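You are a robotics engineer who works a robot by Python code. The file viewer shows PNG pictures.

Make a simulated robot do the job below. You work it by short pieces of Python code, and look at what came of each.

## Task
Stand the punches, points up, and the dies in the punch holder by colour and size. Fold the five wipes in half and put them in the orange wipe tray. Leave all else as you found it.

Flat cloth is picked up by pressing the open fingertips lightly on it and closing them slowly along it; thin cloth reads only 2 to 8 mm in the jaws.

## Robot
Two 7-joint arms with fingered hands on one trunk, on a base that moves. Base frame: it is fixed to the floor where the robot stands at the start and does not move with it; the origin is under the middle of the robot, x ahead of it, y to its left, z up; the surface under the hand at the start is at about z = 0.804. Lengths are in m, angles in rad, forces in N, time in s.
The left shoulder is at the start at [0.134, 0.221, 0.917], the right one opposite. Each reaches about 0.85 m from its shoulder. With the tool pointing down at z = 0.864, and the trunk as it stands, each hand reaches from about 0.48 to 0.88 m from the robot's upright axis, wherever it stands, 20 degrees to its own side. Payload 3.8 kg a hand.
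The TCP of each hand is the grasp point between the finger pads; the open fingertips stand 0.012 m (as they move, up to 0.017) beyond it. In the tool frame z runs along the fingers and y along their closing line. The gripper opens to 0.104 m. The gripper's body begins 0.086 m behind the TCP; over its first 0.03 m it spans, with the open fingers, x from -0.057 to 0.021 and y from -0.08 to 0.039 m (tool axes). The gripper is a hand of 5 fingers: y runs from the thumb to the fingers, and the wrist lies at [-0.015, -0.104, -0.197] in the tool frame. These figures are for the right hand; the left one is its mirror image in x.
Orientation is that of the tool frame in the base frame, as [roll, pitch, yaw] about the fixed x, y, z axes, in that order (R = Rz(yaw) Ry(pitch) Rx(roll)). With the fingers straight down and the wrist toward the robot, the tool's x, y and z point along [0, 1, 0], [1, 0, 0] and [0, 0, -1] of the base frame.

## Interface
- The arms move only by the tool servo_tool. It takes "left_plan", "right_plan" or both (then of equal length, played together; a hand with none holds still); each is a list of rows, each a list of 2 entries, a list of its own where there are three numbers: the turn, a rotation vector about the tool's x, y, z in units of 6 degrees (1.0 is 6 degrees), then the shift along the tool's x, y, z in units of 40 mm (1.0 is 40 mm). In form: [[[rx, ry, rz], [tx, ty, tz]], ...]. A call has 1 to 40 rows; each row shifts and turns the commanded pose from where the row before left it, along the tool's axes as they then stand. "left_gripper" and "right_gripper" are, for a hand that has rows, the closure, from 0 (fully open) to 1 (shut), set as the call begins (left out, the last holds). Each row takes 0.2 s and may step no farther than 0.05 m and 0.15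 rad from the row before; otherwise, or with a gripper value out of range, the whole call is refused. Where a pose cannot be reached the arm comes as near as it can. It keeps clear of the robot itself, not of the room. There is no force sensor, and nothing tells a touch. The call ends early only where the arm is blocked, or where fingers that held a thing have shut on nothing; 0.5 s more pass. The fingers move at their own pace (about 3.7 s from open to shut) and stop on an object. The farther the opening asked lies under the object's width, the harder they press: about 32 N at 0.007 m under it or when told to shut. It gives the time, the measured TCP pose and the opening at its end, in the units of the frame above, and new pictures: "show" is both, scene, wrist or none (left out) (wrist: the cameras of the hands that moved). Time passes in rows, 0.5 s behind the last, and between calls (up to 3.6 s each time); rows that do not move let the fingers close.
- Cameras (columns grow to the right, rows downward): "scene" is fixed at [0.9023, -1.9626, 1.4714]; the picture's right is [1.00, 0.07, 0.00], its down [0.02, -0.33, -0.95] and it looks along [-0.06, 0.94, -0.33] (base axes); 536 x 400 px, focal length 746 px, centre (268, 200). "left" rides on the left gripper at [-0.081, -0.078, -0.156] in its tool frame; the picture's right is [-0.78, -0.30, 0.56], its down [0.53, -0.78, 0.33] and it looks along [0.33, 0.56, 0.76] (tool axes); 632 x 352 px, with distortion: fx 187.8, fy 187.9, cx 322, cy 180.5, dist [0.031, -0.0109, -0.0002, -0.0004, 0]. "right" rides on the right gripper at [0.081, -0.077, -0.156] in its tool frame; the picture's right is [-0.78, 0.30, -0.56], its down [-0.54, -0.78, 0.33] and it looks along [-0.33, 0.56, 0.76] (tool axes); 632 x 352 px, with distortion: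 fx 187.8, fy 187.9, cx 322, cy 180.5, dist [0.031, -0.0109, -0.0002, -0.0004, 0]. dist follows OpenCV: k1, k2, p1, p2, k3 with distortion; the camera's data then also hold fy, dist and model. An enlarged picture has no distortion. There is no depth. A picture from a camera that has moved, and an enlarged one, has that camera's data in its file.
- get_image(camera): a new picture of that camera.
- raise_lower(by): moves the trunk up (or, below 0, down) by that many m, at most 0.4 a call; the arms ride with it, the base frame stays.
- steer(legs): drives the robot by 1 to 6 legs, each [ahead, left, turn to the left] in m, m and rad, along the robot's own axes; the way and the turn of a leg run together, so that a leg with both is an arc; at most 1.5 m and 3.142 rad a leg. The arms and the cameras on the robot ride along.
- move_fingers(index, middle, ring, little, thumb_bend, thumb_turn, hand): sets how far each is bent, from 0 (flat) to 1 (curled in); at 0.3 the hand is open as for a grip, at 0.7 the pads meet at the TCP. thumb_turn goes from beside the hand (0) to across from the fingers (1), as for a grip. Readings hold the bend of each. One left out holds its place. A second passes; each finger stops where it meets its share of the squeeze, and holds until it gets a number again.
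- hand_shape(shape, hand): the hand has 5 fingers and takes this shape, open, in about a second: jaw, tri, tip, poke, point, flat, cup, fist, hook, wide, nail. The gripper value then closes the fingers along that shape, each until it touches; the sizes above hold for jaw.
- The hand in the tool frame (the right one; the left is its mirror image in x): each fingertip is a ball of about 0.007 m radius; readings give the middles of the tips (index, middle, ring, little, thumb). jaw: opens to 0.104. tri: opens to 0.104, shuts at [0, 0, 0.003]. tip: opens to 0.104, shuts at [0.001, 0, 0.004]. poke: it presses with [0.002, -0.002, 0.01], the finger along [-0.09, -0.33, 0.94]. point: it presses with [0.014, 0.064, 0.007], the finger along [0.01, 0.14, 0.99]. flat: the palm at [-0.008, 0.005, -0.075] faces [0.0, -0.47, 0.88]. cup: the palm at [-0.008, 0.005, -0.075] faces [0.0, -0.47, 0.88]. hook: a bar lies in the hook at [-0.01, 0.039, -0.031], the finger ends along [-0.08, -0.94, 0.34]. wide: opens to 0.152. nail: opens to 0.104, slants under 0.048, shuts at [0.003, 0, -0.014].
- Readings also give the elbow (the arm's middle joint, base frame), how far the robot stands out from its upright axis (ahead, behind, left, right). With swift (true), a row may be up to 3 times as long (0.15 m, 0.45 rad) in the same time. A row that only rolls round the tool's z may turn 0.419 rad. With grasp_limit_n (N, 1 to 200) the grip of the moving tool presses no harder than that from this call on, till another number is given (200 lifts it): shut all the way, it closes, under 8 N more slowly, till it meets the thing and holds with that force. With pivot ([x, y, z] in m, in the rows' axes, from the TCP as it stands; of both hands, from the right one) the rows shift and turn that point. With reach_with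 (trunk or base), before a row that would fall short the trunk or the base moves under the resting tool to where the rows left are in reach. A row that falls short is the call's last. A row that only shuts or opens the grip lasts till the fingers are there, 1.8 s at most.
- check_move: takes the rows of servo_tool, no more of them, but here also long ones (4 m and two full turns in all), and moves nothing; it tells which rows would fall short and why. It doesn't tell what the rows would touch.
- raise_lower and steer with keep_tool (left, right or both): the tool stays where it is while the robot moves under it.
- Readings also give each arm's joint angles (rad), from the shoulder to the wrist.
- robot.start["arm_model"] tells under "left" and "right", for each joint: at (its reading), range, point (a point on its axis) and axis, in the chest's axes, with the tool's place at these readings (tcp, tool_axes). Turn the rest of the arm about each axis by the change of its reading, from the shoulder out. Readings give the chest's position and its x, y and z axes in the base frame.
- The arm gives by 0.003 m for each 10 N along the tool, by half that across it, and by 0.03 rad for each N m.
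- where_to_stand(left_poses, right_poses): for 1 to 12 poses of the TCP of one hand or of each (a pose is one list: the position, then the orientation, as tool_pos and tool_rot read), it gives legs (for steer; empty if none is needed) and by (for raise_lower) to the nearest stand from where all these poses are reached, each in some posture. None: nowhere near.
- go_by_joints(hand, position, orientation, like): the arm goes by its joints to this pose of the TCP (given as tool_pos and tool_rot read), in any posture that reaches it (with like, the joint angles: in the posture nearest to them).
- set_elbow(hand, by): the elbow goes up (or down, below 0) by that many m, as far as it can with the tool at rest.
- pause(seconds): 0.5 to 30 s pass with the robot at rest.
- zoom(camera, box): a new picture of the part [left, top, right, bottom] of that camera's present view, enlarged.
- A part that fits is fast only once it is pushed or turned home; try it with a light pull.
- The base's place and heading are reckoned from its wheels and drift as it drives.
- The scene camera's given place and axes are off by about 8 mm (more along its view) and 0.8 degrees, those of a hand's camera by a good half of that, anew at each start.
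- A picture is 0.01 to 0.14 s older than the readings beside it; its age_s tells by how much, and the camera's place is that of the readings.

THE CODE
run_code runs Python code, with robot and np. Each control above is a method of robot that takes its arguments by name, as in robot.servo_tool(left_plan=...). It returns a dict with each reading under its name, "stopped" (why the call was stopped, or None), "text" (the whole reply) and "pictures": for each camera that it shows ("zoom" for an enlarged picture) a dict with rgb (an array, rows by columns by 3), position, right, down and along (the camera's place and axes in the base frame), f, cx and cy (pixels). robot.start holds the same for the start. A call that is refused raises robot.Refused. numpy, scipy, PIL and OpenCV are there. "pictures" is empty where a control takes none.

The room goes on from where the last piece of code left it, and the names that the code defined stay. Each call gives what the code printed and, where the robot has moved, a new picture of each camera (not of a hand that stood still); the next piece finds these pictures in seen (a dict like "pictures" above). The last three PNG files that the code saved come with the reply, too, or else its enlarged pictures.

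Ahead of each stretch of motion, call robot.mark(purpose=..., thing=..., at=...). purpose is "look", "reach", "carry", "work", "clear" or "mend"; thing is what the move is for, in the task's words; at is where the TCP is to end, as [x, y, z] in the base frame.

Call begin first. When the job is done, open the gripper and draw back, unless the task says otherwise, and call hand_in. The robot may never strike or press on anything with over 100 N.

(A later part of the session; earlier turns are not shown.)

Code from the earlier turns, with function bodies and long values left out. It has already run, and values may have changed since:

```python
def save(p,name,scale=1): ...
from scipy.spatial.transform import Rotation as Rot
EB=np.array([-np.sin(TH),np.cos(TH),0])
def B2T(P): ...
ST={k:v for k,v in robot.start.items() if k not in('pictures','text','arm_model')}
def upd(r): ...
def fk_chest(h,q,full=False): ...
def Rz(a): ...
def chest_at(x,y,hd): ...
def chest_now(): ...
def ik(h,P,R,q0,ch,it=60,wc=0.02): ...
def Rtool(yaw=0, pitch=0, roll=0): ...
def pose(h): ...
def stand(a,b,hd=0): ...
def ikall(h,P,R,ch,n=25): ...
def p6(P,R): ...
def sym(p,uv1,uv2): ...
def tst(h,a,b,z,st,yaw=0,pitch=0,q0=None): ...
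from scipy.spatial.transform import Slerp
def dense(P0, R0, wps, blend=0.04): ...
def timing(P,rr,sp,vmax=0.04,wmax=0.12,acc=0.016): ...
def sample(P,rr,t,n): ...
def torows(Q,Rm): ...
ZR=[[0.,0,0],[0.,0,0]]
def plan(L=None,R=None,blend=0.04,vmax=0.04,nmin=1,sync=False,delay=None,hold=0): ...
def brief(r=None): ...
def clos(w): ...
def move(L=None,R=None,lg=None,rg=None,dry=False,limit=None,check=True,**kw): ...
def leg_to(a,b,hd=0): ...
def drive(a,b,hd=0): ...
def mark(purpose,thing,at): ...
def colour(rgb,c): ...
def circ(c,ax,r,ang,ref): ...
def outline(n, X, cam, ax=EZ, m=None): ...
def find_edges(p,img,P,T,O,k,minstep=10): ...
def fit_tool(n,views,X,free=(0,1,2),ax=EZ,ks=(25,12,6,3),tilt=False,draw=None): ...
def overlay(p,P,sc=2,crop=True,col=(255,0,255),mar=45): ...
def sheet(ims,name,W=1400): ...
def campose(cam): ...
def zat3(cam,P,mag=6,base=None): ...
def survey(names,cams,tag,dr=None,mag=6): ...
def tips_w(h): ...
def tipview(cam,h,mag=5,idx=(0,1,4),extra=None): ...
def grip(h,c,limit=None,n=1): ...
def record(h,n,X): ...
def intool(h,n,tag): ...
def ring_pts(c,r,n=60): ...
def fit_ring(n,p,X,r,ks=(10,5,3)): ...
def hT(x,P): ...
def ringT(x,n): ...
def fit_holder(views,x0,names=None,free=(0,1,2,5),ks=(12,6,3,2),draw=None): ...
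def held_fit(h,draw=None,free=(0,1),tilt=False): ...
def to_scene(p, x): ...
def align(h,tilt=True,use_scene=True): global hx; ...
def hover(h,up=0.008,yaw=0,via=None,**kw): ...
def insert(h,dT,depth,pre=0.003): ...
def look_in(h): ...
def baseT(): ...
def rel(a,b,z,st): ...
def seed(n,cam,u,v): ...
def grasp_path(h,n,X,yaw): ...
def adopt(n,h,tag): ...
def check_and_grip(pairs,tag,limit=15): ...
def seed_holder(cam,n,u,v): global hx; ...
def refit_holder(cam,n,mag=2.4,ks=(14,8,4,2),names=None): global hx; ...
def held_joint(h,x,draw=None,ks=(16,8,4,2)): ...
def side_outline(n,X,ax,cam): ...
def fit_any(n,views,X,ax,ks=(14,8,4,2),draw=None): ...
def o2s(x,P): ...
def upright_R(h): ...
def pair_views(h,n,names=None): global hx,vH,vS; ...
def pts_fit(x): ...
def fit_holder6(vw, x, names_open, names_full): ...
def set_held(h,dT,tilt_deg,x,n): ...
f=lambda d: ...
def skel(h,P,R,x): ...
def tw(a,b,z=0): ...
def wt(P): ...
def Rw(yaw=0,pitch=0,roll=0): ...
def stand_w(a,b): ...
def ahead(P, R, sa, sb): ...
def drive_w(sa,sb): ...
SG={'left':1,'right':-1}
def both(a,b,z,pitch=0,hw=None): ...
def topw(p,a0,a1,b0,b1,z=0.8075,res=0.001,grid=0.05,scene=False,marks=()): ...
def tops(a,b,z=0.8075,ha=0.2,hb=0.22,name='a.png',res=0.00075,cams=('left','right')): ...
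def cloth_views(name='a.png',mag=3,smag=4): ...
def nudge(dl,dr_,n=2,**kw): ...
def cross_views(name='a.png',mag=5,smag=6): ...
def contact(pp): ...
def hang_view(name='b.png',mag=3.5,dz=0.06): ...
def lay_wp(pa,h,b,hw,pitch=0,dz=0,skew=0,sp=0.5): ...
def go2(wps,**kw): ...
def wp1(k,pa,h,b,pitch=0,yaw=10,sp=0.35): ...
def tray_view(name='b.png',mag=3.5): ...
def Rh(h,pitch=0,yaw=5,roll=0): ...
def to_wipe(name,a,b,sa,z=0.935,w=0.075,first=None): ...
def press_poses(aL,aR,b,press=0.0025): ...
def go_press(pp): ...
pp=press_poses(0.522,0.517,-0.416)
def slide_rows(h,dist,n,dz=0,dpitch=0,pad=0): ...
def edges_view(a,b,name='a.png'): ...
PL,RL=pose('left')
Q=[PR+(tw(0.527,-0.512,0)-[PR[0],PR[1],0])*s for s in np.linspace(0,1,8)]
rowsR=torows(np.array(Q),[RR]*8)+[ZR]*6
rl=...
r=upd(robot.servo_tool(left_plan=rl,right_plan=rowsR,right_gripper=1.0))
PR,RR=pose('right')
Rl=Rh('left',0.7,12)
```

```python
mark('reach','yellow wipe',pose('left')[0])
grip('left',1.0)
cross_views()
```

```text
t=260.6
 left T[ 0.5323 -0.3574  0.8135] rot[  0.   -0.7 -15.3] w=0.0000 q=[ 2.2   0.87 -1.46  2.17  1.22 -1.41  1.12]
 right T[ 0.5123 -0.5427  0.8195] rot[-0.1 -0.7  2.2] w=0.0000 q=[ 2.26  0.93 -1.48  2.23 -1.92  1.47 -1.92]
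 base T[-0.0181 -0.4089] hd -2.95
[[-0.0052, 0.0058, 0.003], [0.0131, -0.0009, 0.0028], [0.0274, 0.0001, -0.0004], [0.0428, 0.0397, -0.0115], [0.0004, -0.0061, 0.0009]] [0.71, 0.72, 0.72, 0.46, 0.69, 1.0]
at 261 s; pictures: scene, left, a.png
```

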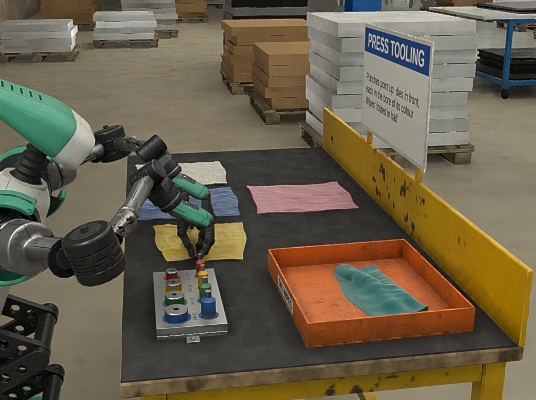

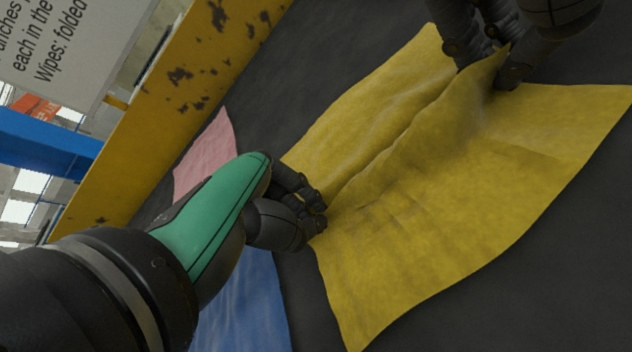

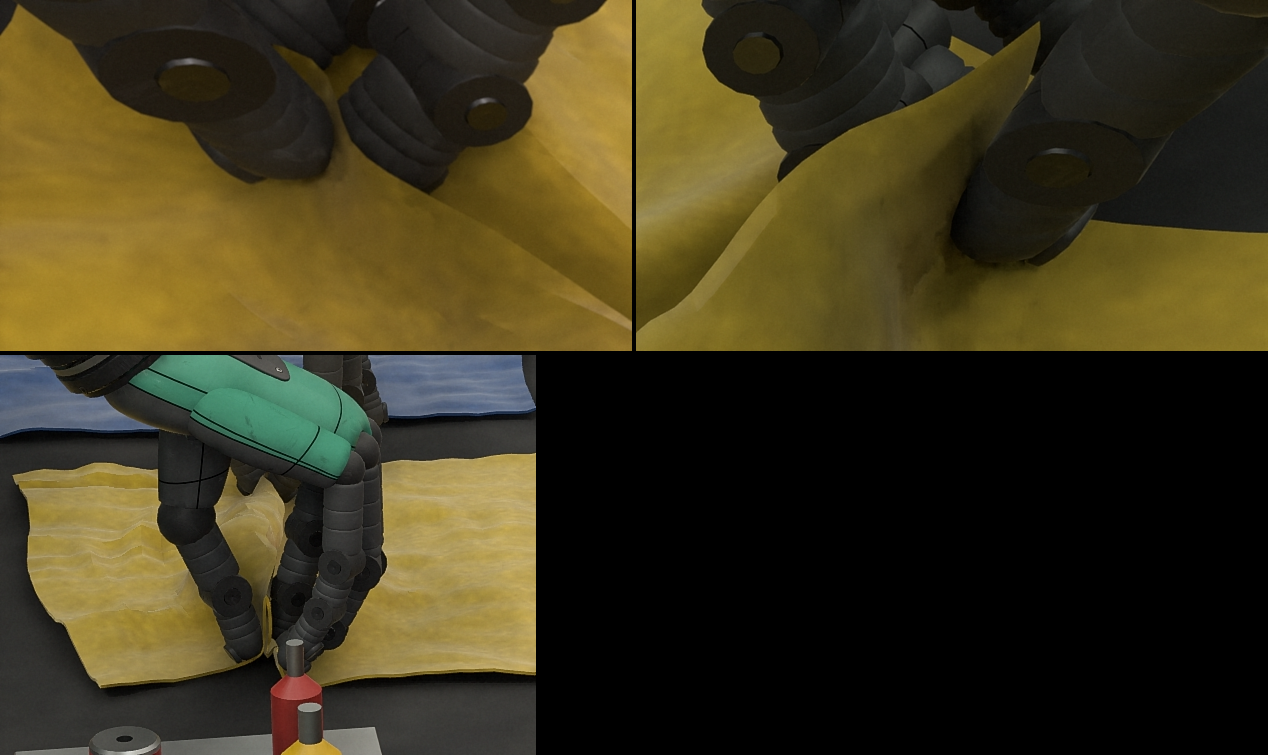

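```python
print(wt(pose('left')[0]),wt(pose('right')[0]))
bc=(wt(pose('left')[0])[1]+wt(pose('right')[0])[1])/2; hwY=0.093
def both2(a,b,z,hw,pitch=0,yaw=10,sp=None):
    return {h:(tw(a,b+SG[h]*hw,z),Rh(h,pitch,yaw))+((sp,) if sp else ()) for h in SG}
mark('carry','yellow wipe',tw(0.85,-0.88,0.83))
w1={'left':(pose('left')[0]+[0,0,0.035],Rh('left',0.5,12),0.25),'right':(pose('right')[0]+[0,0,0.033],Rh('right',0.5,6),0.25)}
go2([w1])
print(ST['left_fingertips'],ST['right_fingertips'])
cross_views()
```

```text
[ 0.5294 -0.3287  0.8135] [ 0.5194 -0.5149  0.8195]
5 rows t=262.6
 left T[ 0.5325 -0.3574  0.8468] rot[  0.1  -0.6 -15.1] w=0.0000 q=[ 2.25  0.85 -1.4   2.13  1.29 -1.47  1.08]
 right T[ 0.5126 -0.543   0.8523] rot[-0.1 -0.6  2.7] w=0.0000 q=[ 2.3   0.91 -1.42  2.18 -1.83  1.52 -1.97]
 base T[-0.0181 -0.4089] hd -2.95
[[-0.0061, 0.0046, 0.0037], [0.0113, 0.0002, 0.0037], [0.0274, 0.0001, -0.0004], [0.0421, 0.0407, -0.0115], [0.0004, -0.0059, 0.002]] [[0.0065, -0.0001, 0.0028], [-0.0106, 0.0019, 0.0036], [-0.0272, -0.0002, 0.0001], [-0.0432, 0.0009, -0.0141], [0.0015, -0.0141, 0.0034]]
at 263 s; pictures: scene, right, left, a.png
```

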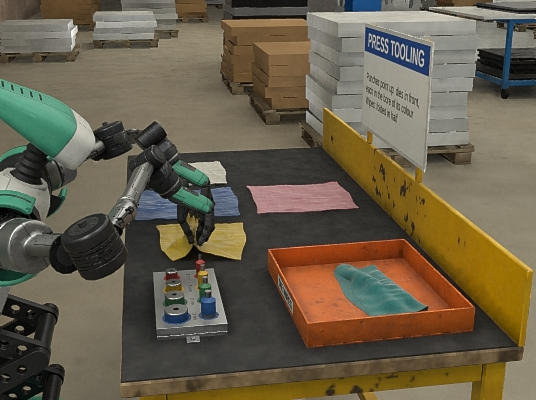

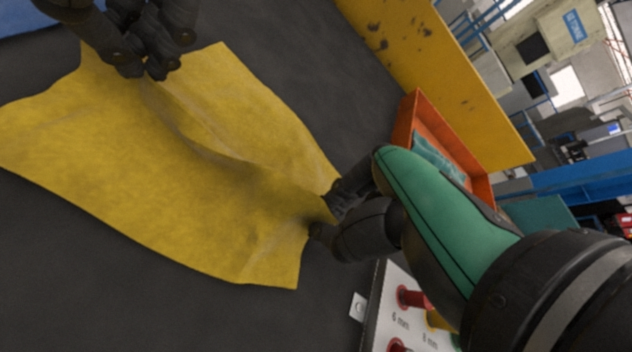

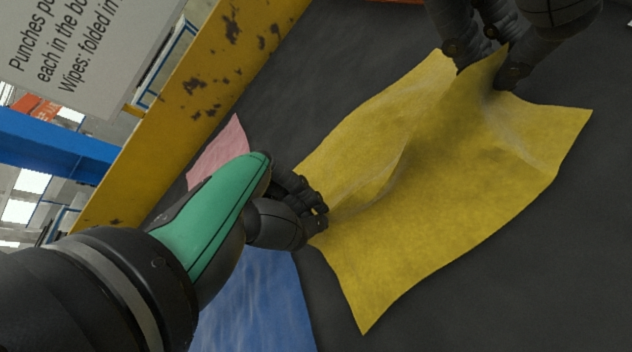

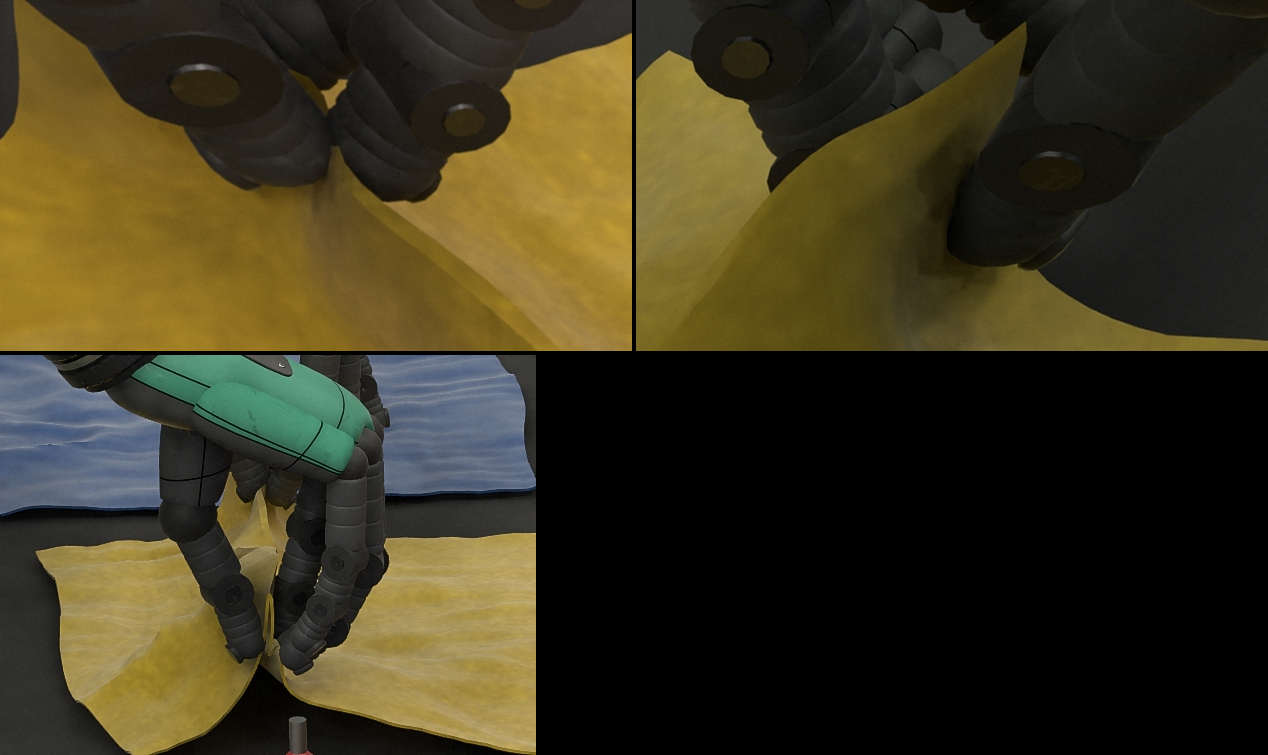

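```python
w2=both2(0.535,bc,0.93,0.094,sp=0.45)
w3=both2(0.60,bc,1.015,0.094,sp=0.55)
w4=both2(0.69,bc,1.03,0.094,sp=0.55)
r=go2([w2,w3,w4],blend=0.03)
print(ST['left_fingertips'],ST['right_fingertips'])
hang_view()
```

```text
15 rows t=266.2
 left T[ 0.6933 -0.3643  1.0288] rot[  0.4   0.  -12.9] w=0.0000 q=[ 2.5   0.31 -1.36  0.97  1.43 -1.55  0.49]
 right T[ 0.6837 -0.5521  1.0293] rot[0.3 0.1 7.1] w=0.0000 q=[ 2.49  0.38 -1.36  1.   -1.7   1.55 -2.68]
 base T[-0.0181 -0.4089] hd -2.95
[[-0.0061, 0.0046, 0.0037], [0.0113, 0.0002, 0.0037], [0.0274, 0.0001, -0.0004], [0.0421, 0.0407, -0.0115], [0.0004, -0.0059, 0.002]] [[0.0068, 0.0001, 0.0034], [-0.0106, 0.0019, 0.0036], [-0.0272, -0.0002, 0.0001], [-0.0432, 0.0009, -0.0141], [0.0015, -0.0141, 0.0034]]
at 267 s; pictures: scene, right, left, b.png
```

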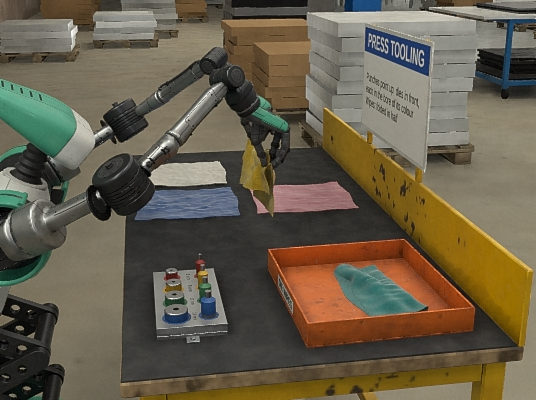

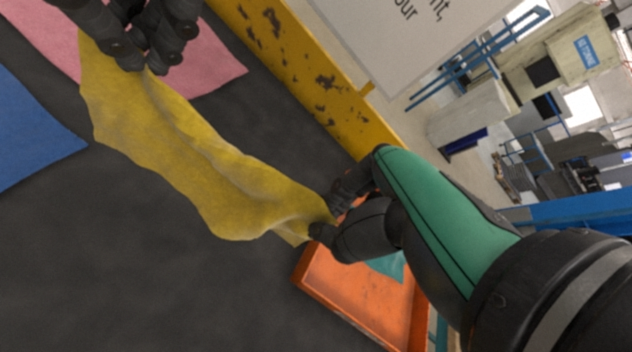

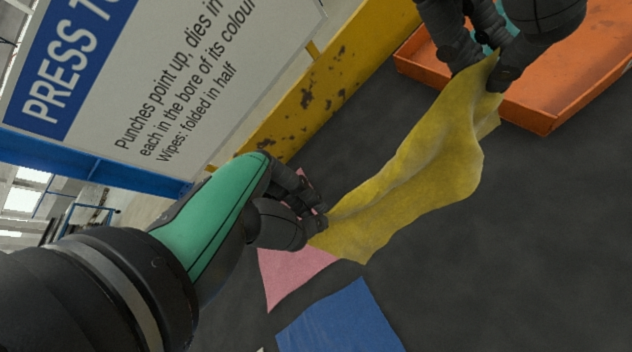

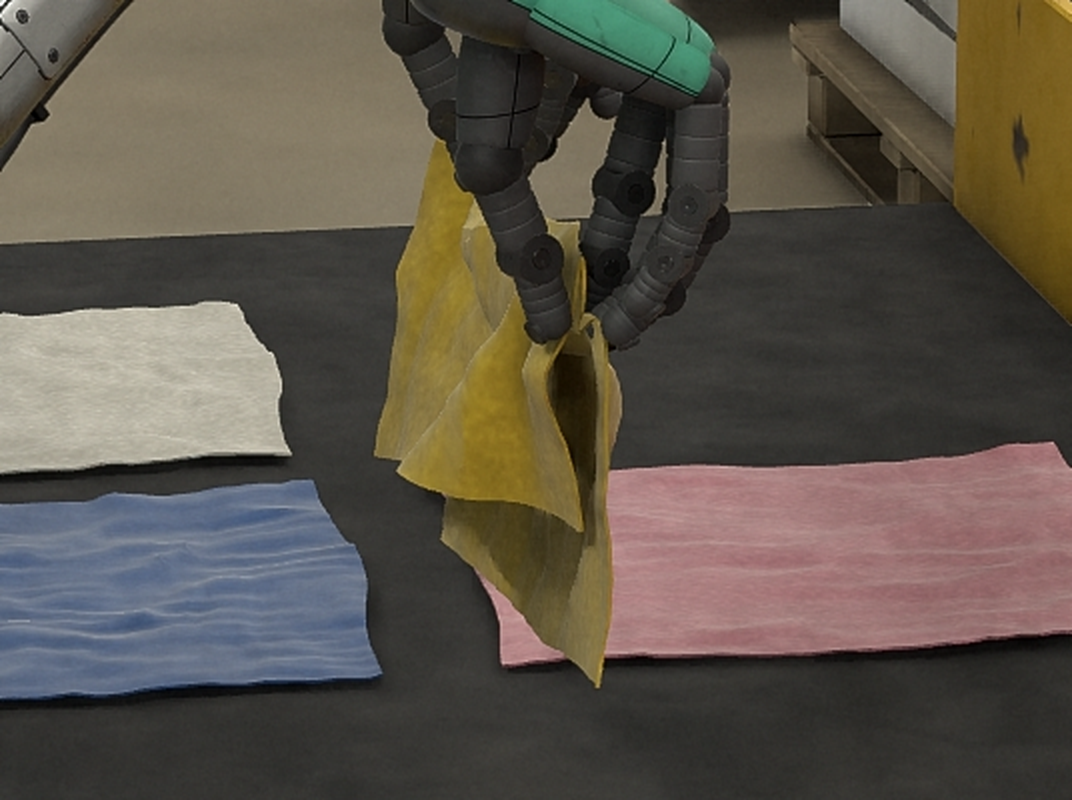

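```python
drive_w(0.08,-0.777)
print(wt(pose('left')[0]),wt(pose('right')[0]))
tops(0.83,-0.786,z=0.81,ha=0.2,hb=0.22)
hang_view(dz=0.1,mag=3)
```

```text
t=271.1
 left T[ 0.7706 -0.7534  1.0286] rot[  0.1   0.  -13. ] w=0.0000 q=[ 2.5   0.32 -1.36  0.97  1.43 -1.55  0.49]
 right T[ 0.7601 -0.9411  1.0288] rot[-0.   0.2  6.9] w=0.0000 q=[ 2.5   0.37 -1.36  1.   -1.7   1.55 -2.68]
 base T[ 0.0566 -0.8   ] hd -3.24
[ 0.7887 -0.7114  1.0286] [ 0.7883 -0.8993  1.0288]
at 272 s; pictures: scene, right, left, a.png, b.png
```

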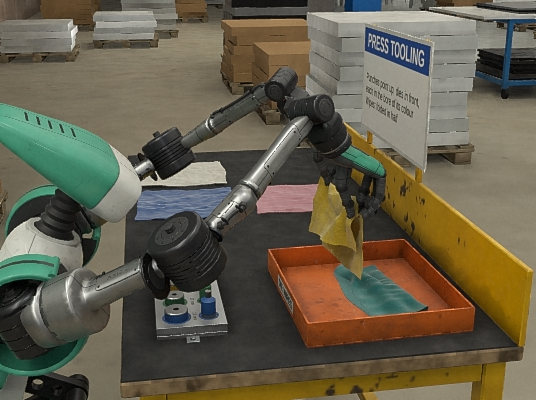

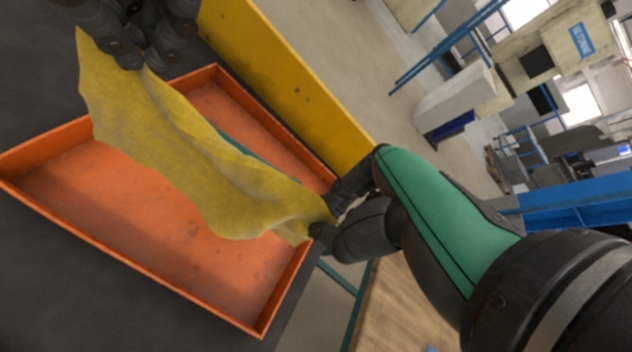

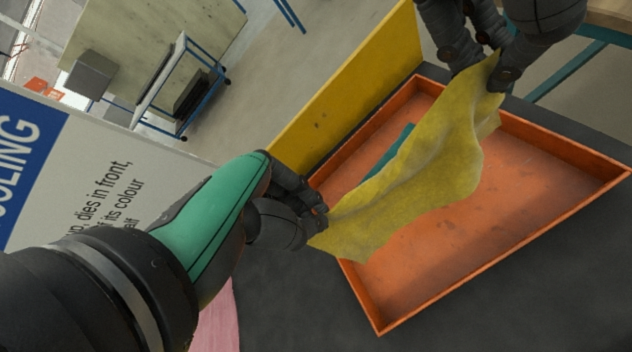

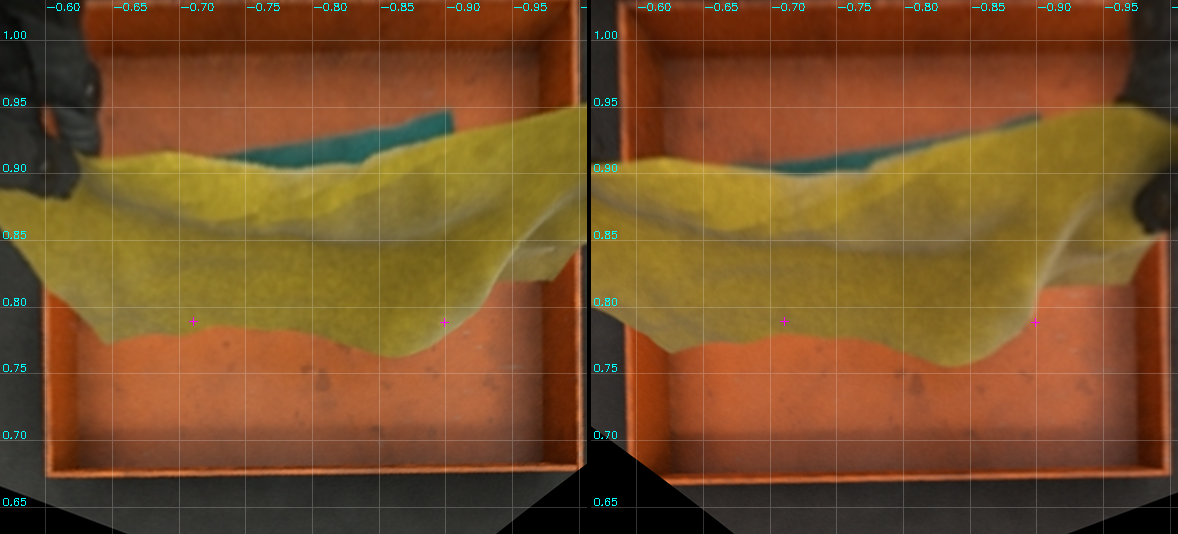

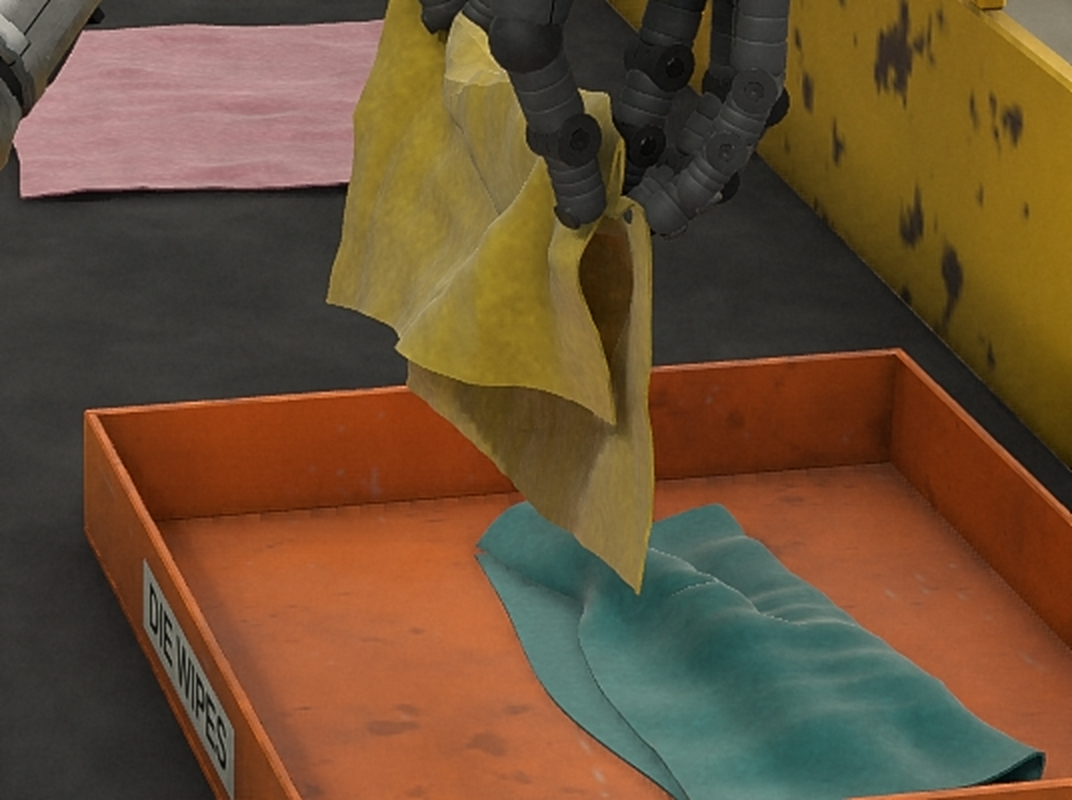

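```python
def sc_b(q,u,v,b,scale=2):
    # scene zoom pixel -> bench point on the plane b=const
    d=np.array(q['along'])+np.array(q['right'])*(u/scale-q['cx'])/q['f']+np.array(q['down'])*(v/scale-q['cy'])/q['f']
    C=np.array(q['position']);t=(b-C@EB)/(d@EB);return B2T(C+t*d).round(3)
def sc_z(q,u,v,z,scale=2):
    d=np.array(q['along'])+np.array(q['right'])*(u/scale-q['cx'])/q['f']+np.array(q['down'])*(v/scale-q['cy'])/q['f']
    C=np.array(q['position']);t=(z-C[2])/d[2];return B2T(C+t*d).round(3)
q=hang_view(dz=0.1,mag=3)
for n,u,v,b in[('R thumb tip',582,205,-0.899),('R far corner',640,594,-0.905),('R near corner',614,424,-0.905),('L far corner',408,385,-0.67),('L near corner',328,302,-0.67),('near bulge',396,347,-0.83)]:
    print(n,sc_b(q,u,v,b))
for n,u,v in[('teal L bottom corner',476,553),('teal R crease',1044,757)]: print(n,sc_z(q,u,v,0.81))
```

```text
R thumb tip [ 0.774 -0.899  1.03 ]
R far corner [ 0.796 -0.905  0.903]
R near corner [ 0.785 -0.905  0.961]
L far corner [ 0.78  -0.67   0.882]
L near corner [ 0.75  -0.67   0.915]
near bulge [ 0.735 -0.83   0.96 ]
teal L bottom corner [ 0.809 -0.661  0.81 ]
teal R crease [ 0.953 -0.855  0.81 ]
at 272 s; pictures: b.png
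```

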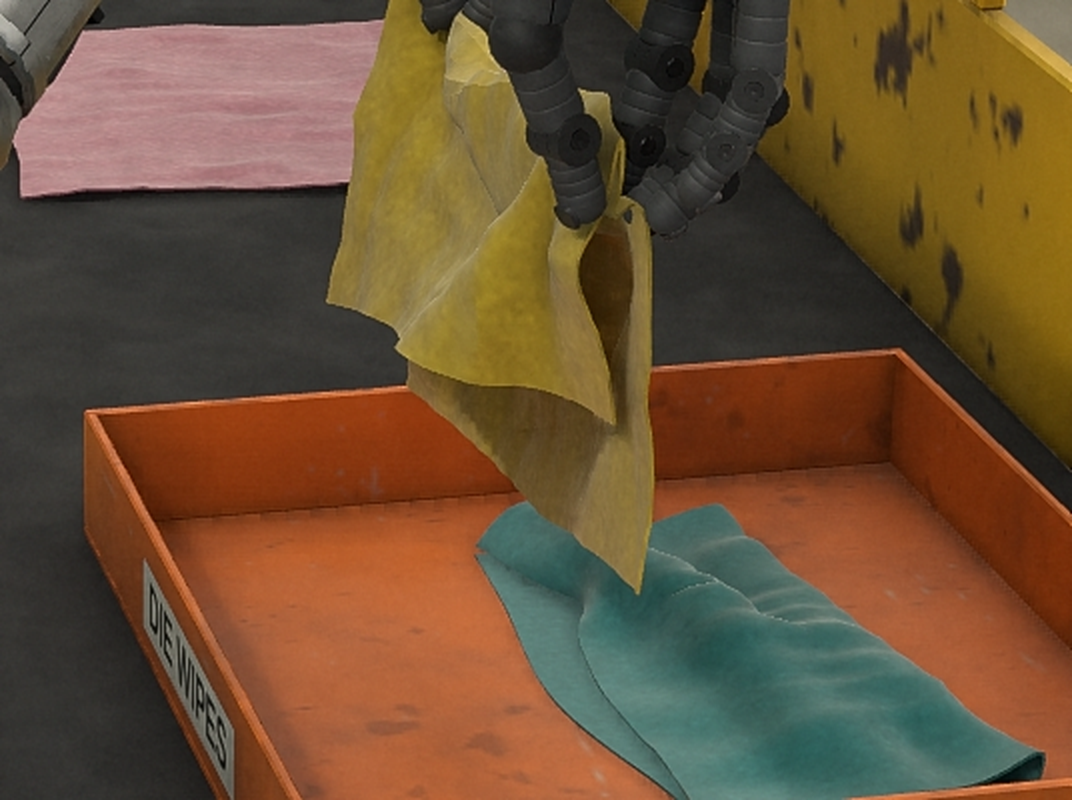

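```python
E=0.765;bL,bR=-0.708,-0.897
def W(l,r,sp=0.35,pl=0,pr=0,yaw=10): return {'left':wp1('left',l[0],l[1],l[2] if len(l)>2 else bL,pl,yaw,sp),'right':wp1('right',r[0],r[1],r[2] if len(r)>2 else bR,pr,yaw,sp)}
mark('carry','yellow wipe',tw(E+0.08,bR,0.84))
r=go2([W((E-0.004,0.141),(E-0.012,0.119),0.45),W((E+0.020,0.123),(E+0.014,0.098),0.3),W((E+0.026,0.110),(E+0.008,0.072),0.3)],blend=0.008)
tops(0.80,-0.786,z=0.81,ha=0.13,hb=0.19,res=0.0006)
q=tray_view()
```

```text
12 rows t=274.4
 left T[ 0.7814 -0.7494  0.9203] rot[  0.    0.1 -13.1] w=0.0000 q=[ 2.31  0.47 -1.41  1.26  1.35 -1.4   0.63]
 right T[ 0.7528 -0.9376  0.8869] rot[-0.1  0.2  6.9] w=0.0000 q=[ 2.27  0.6  -1.43  1.45 -1.81  1.37 -2.44]
 base T[ 0.0566 -0.8   ] hd -3.24
at 275 s; pictures: scene, right, left, a.png, b.png
```

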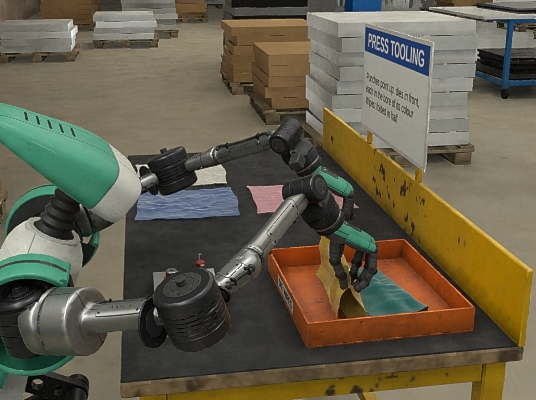

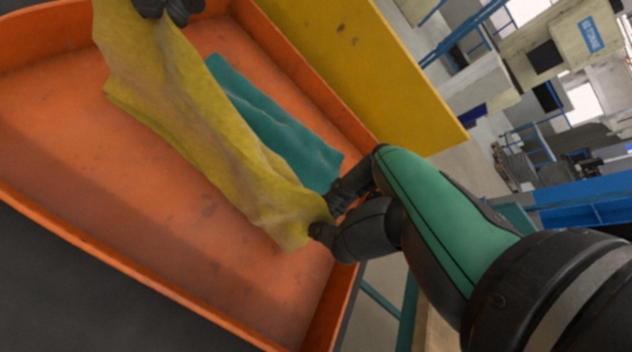

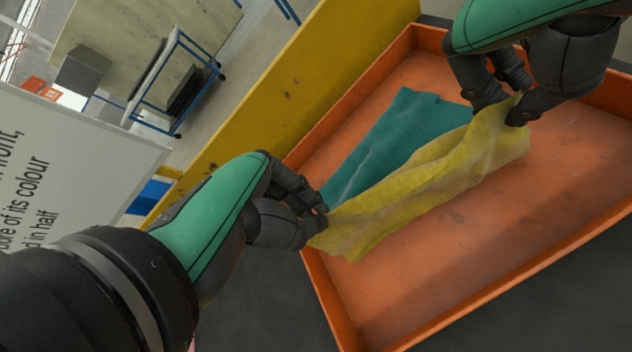

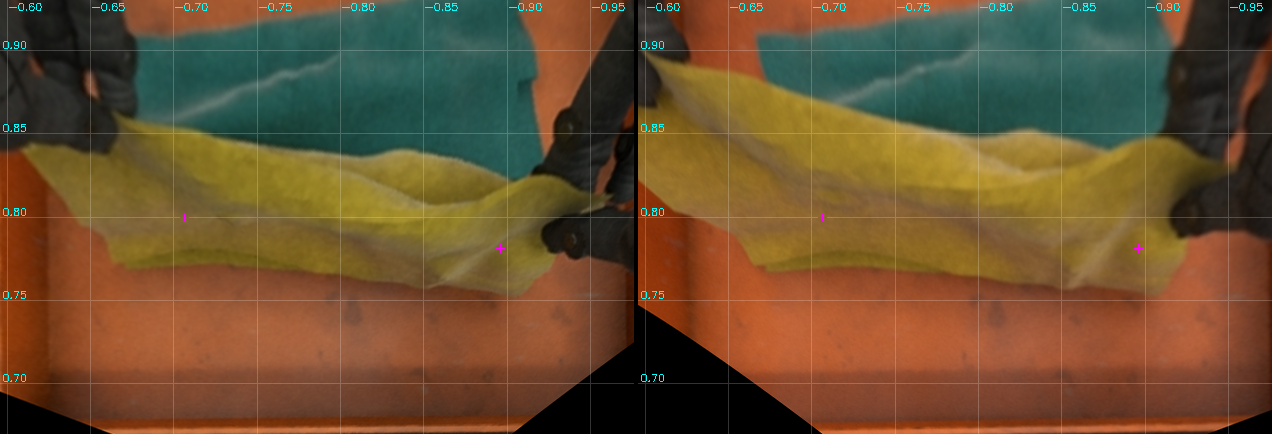

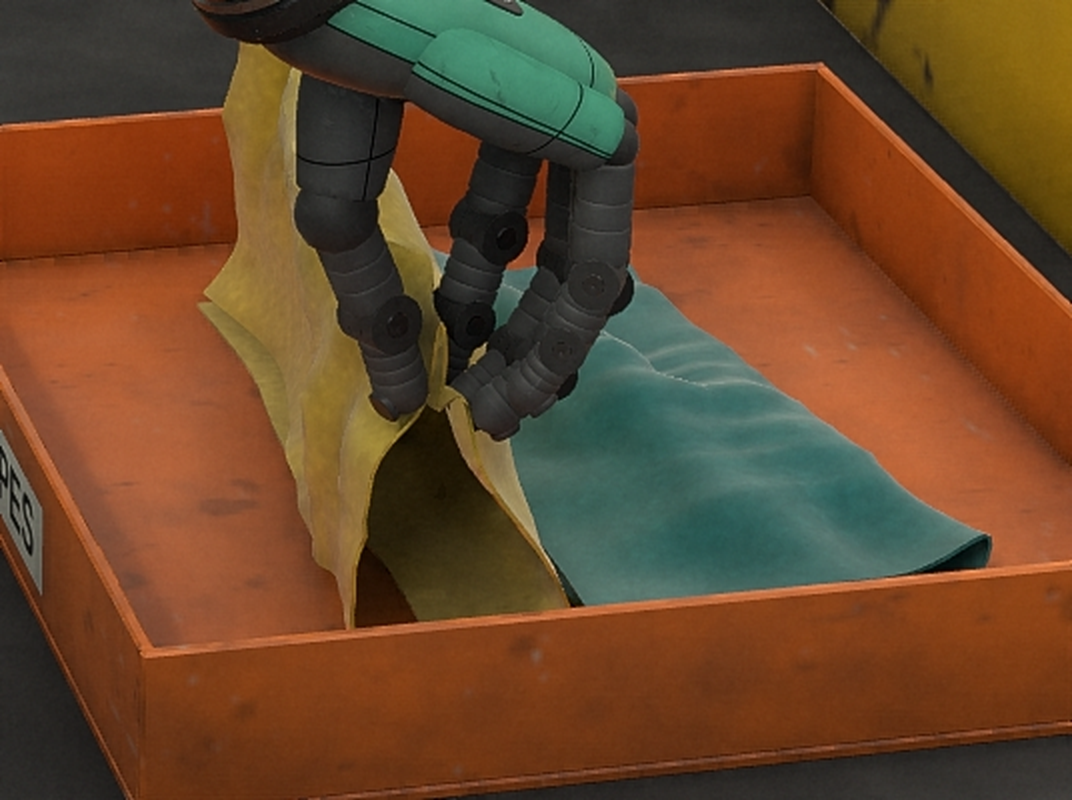

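```python
for n,u,v in[('L bottom corner',199,304),('bottom edge',365,548),('bottom edge R',414,618),('L top corner',204,293)]: print(n,sc_z(q,u,v,0.81))
print(sc_b(q,350,628,-0.905),sc_b(q,568,606,-0.905),sc_b(q,430,402,-0.905))
p=zat3('right',tw(0.77,-0.89,0.815),4);save(p,'a.png',1.5)
p=zat3('left',tw(0.77,-0.88,0.815),5);save(p,'c.png',1.5)
```

```text
L bottom corner [ 0.77  -0.656  0.81 ]
bottom edge [ 0.777 -0.829  0.81 ]
bottom edge R [ 0.779 -0.873  0.81 ]
L top corner [ 0.773 -0.648  0.81 ]
[ 0.752 -0.905  0.826] [ 0.813 -0.905  0.827] [ 0.772 -0.905  0.89 ]
at 275 s; pictures: a.png, c.png
```

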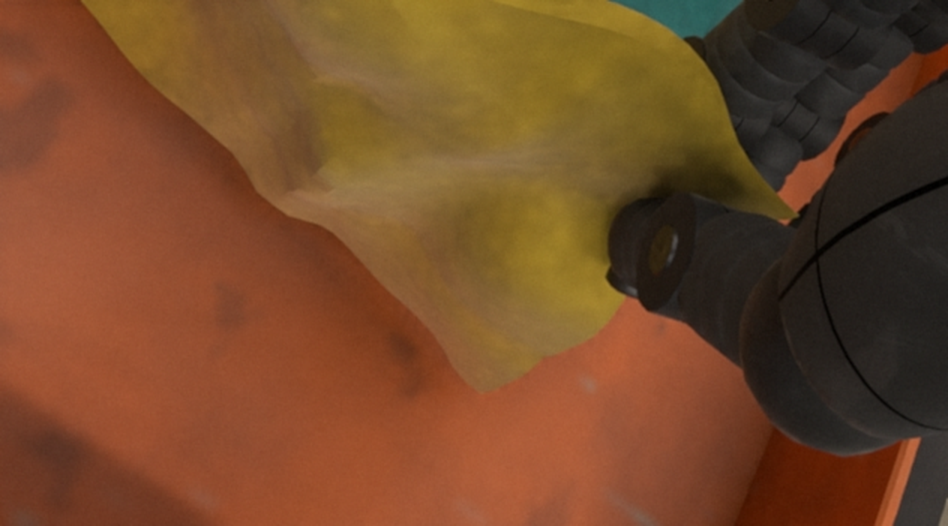

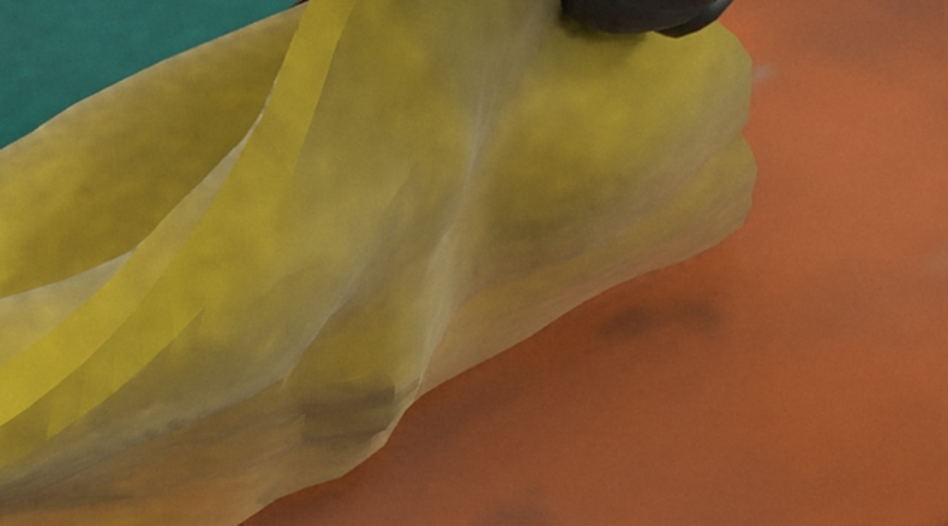

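```python
r=go2([W((0.815,0.104),(0.806,0.071),0.3),W((0.845,0.083),(0.826,0.058),0.3),W((0.866,0.058),(0.840,0.044),0.3)],blend=0.008)
tops(0.83,-0.786,z=0.81,ha=0.13,hb=0.19,res=0.0006)
q=tray_view()
```

```text
9 rows t=277.6
 left T[ 0.8557 -0.7549  0.8676] rot[  0.1  -0.3 -13.1] w=0.0000 q=[ 2.21  0.28 -1.41  0.87  1.3  -1.25  0.44]
 right T[ 0.8193 -0.9425  0.8588] rot[ 0.3 -0.3  7. ] w=0.0000 q=[ 2.21  0.44 -1.45  1.12 -1.83  1.25 -2.61]
 base T[ 0.0566 -0.8   ] hd -3.24
at 278 s; pictures: scene, right, left, a.png, b.png
```

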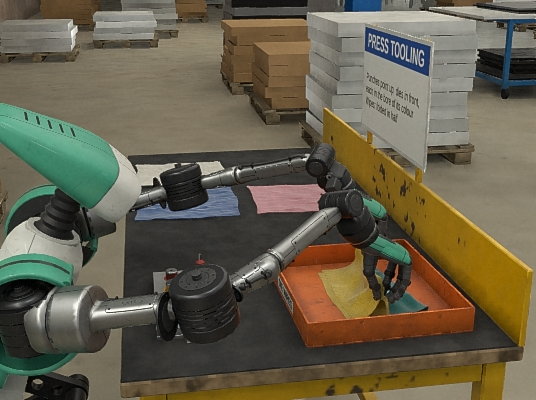

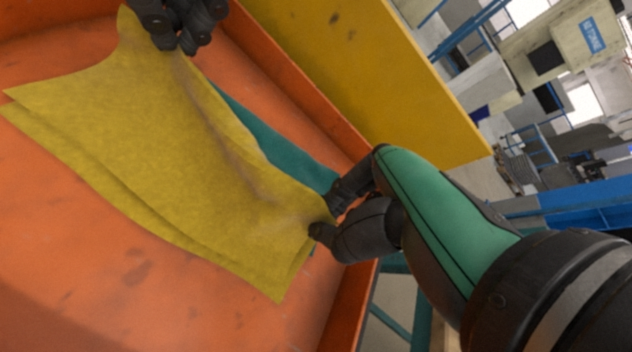

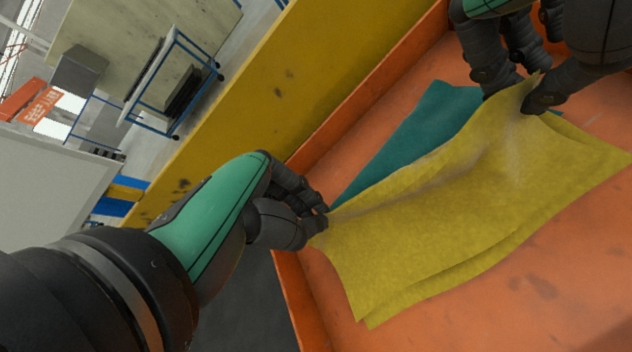

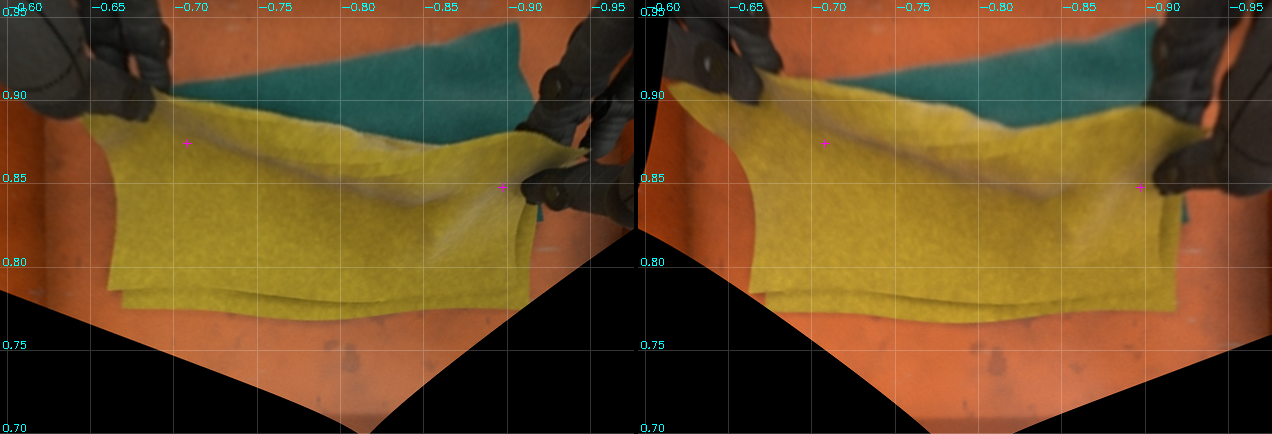

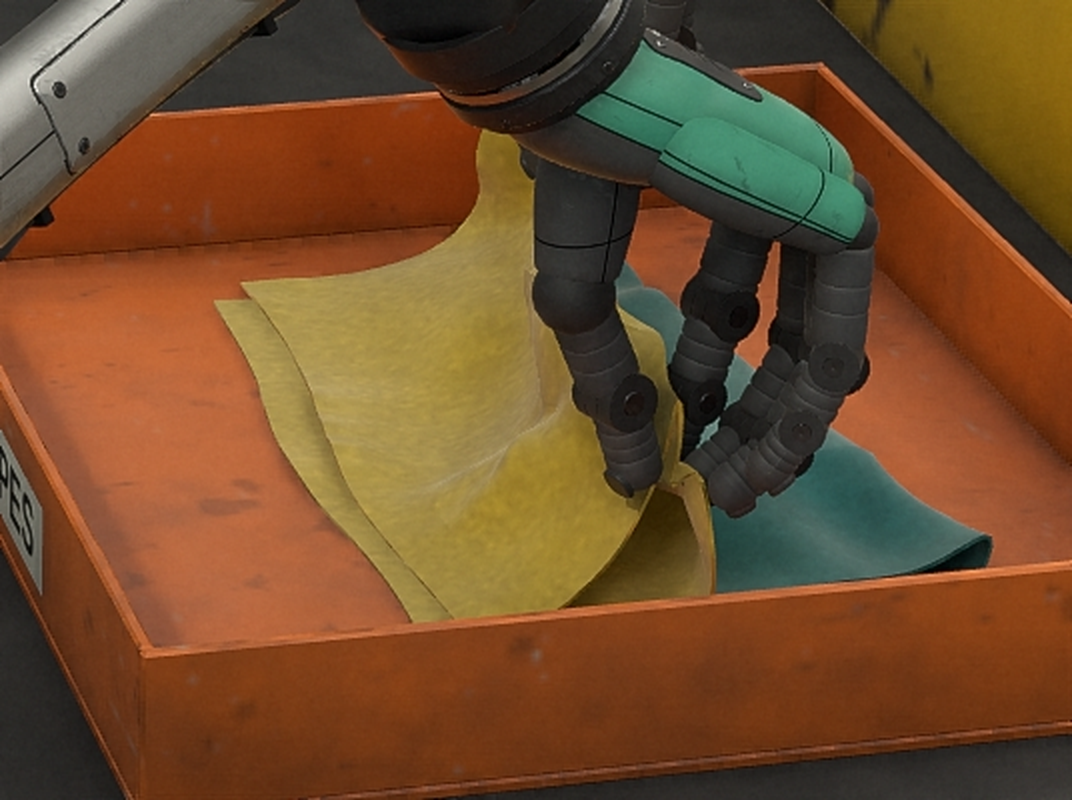

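```python
r=go2([W((0.886,0.030),(0.852,0.027),0.25)])
mark('clear','yellow wipe',tw(0.87,bR,0.93))
r=go2([W((0.904,0.031),(0.878,0.029),0.07)],lg=clos(0.045),rg=clos(0.058))
tops(0.85,-0.786,z=0.81,ha=0.13,hb=0.19,res=0.0006)
q=tray_view()
```

```text
5 rows t=279.0
 left T[ 0.8754 -0.7559  0.8407] rot[  0.1   0.2 -13.1] w=0.0000 q=[ 2.17  0.19 -1.4   0.7   1.3  -1.2   0.35]
 right T[ 0.8323 -0.9423  0.8422] rot[-0.2 -0.1  6.9] w=0.0000 q=[ 2.18  0.4  -1.46  1.04 -1.84  1.22 -2.64]
 base T[ 0.0566 -0.8   ] hd -3.24
10 rows t=281.3
 left T[ 0.8946 -0.7558  0.8404] rot[ -0.4   0.3 -13.1] w=0.0461 q=[ 2.18  0.02 -1.36  0.35  1.33 -1.15  0.17]
 right T[ 0.8578 -0.9444  0.8429] rot[-0.1 -0.1  6.9] w=0.0569 q=[ 2.18  0.29 -1.44  0.83 -1.82  1.19 -2.75]
 base T[ 0.0566 -0.8   ] hd -3.24
at 281 s; pictures: scene, right, left, a.png, b.png
```

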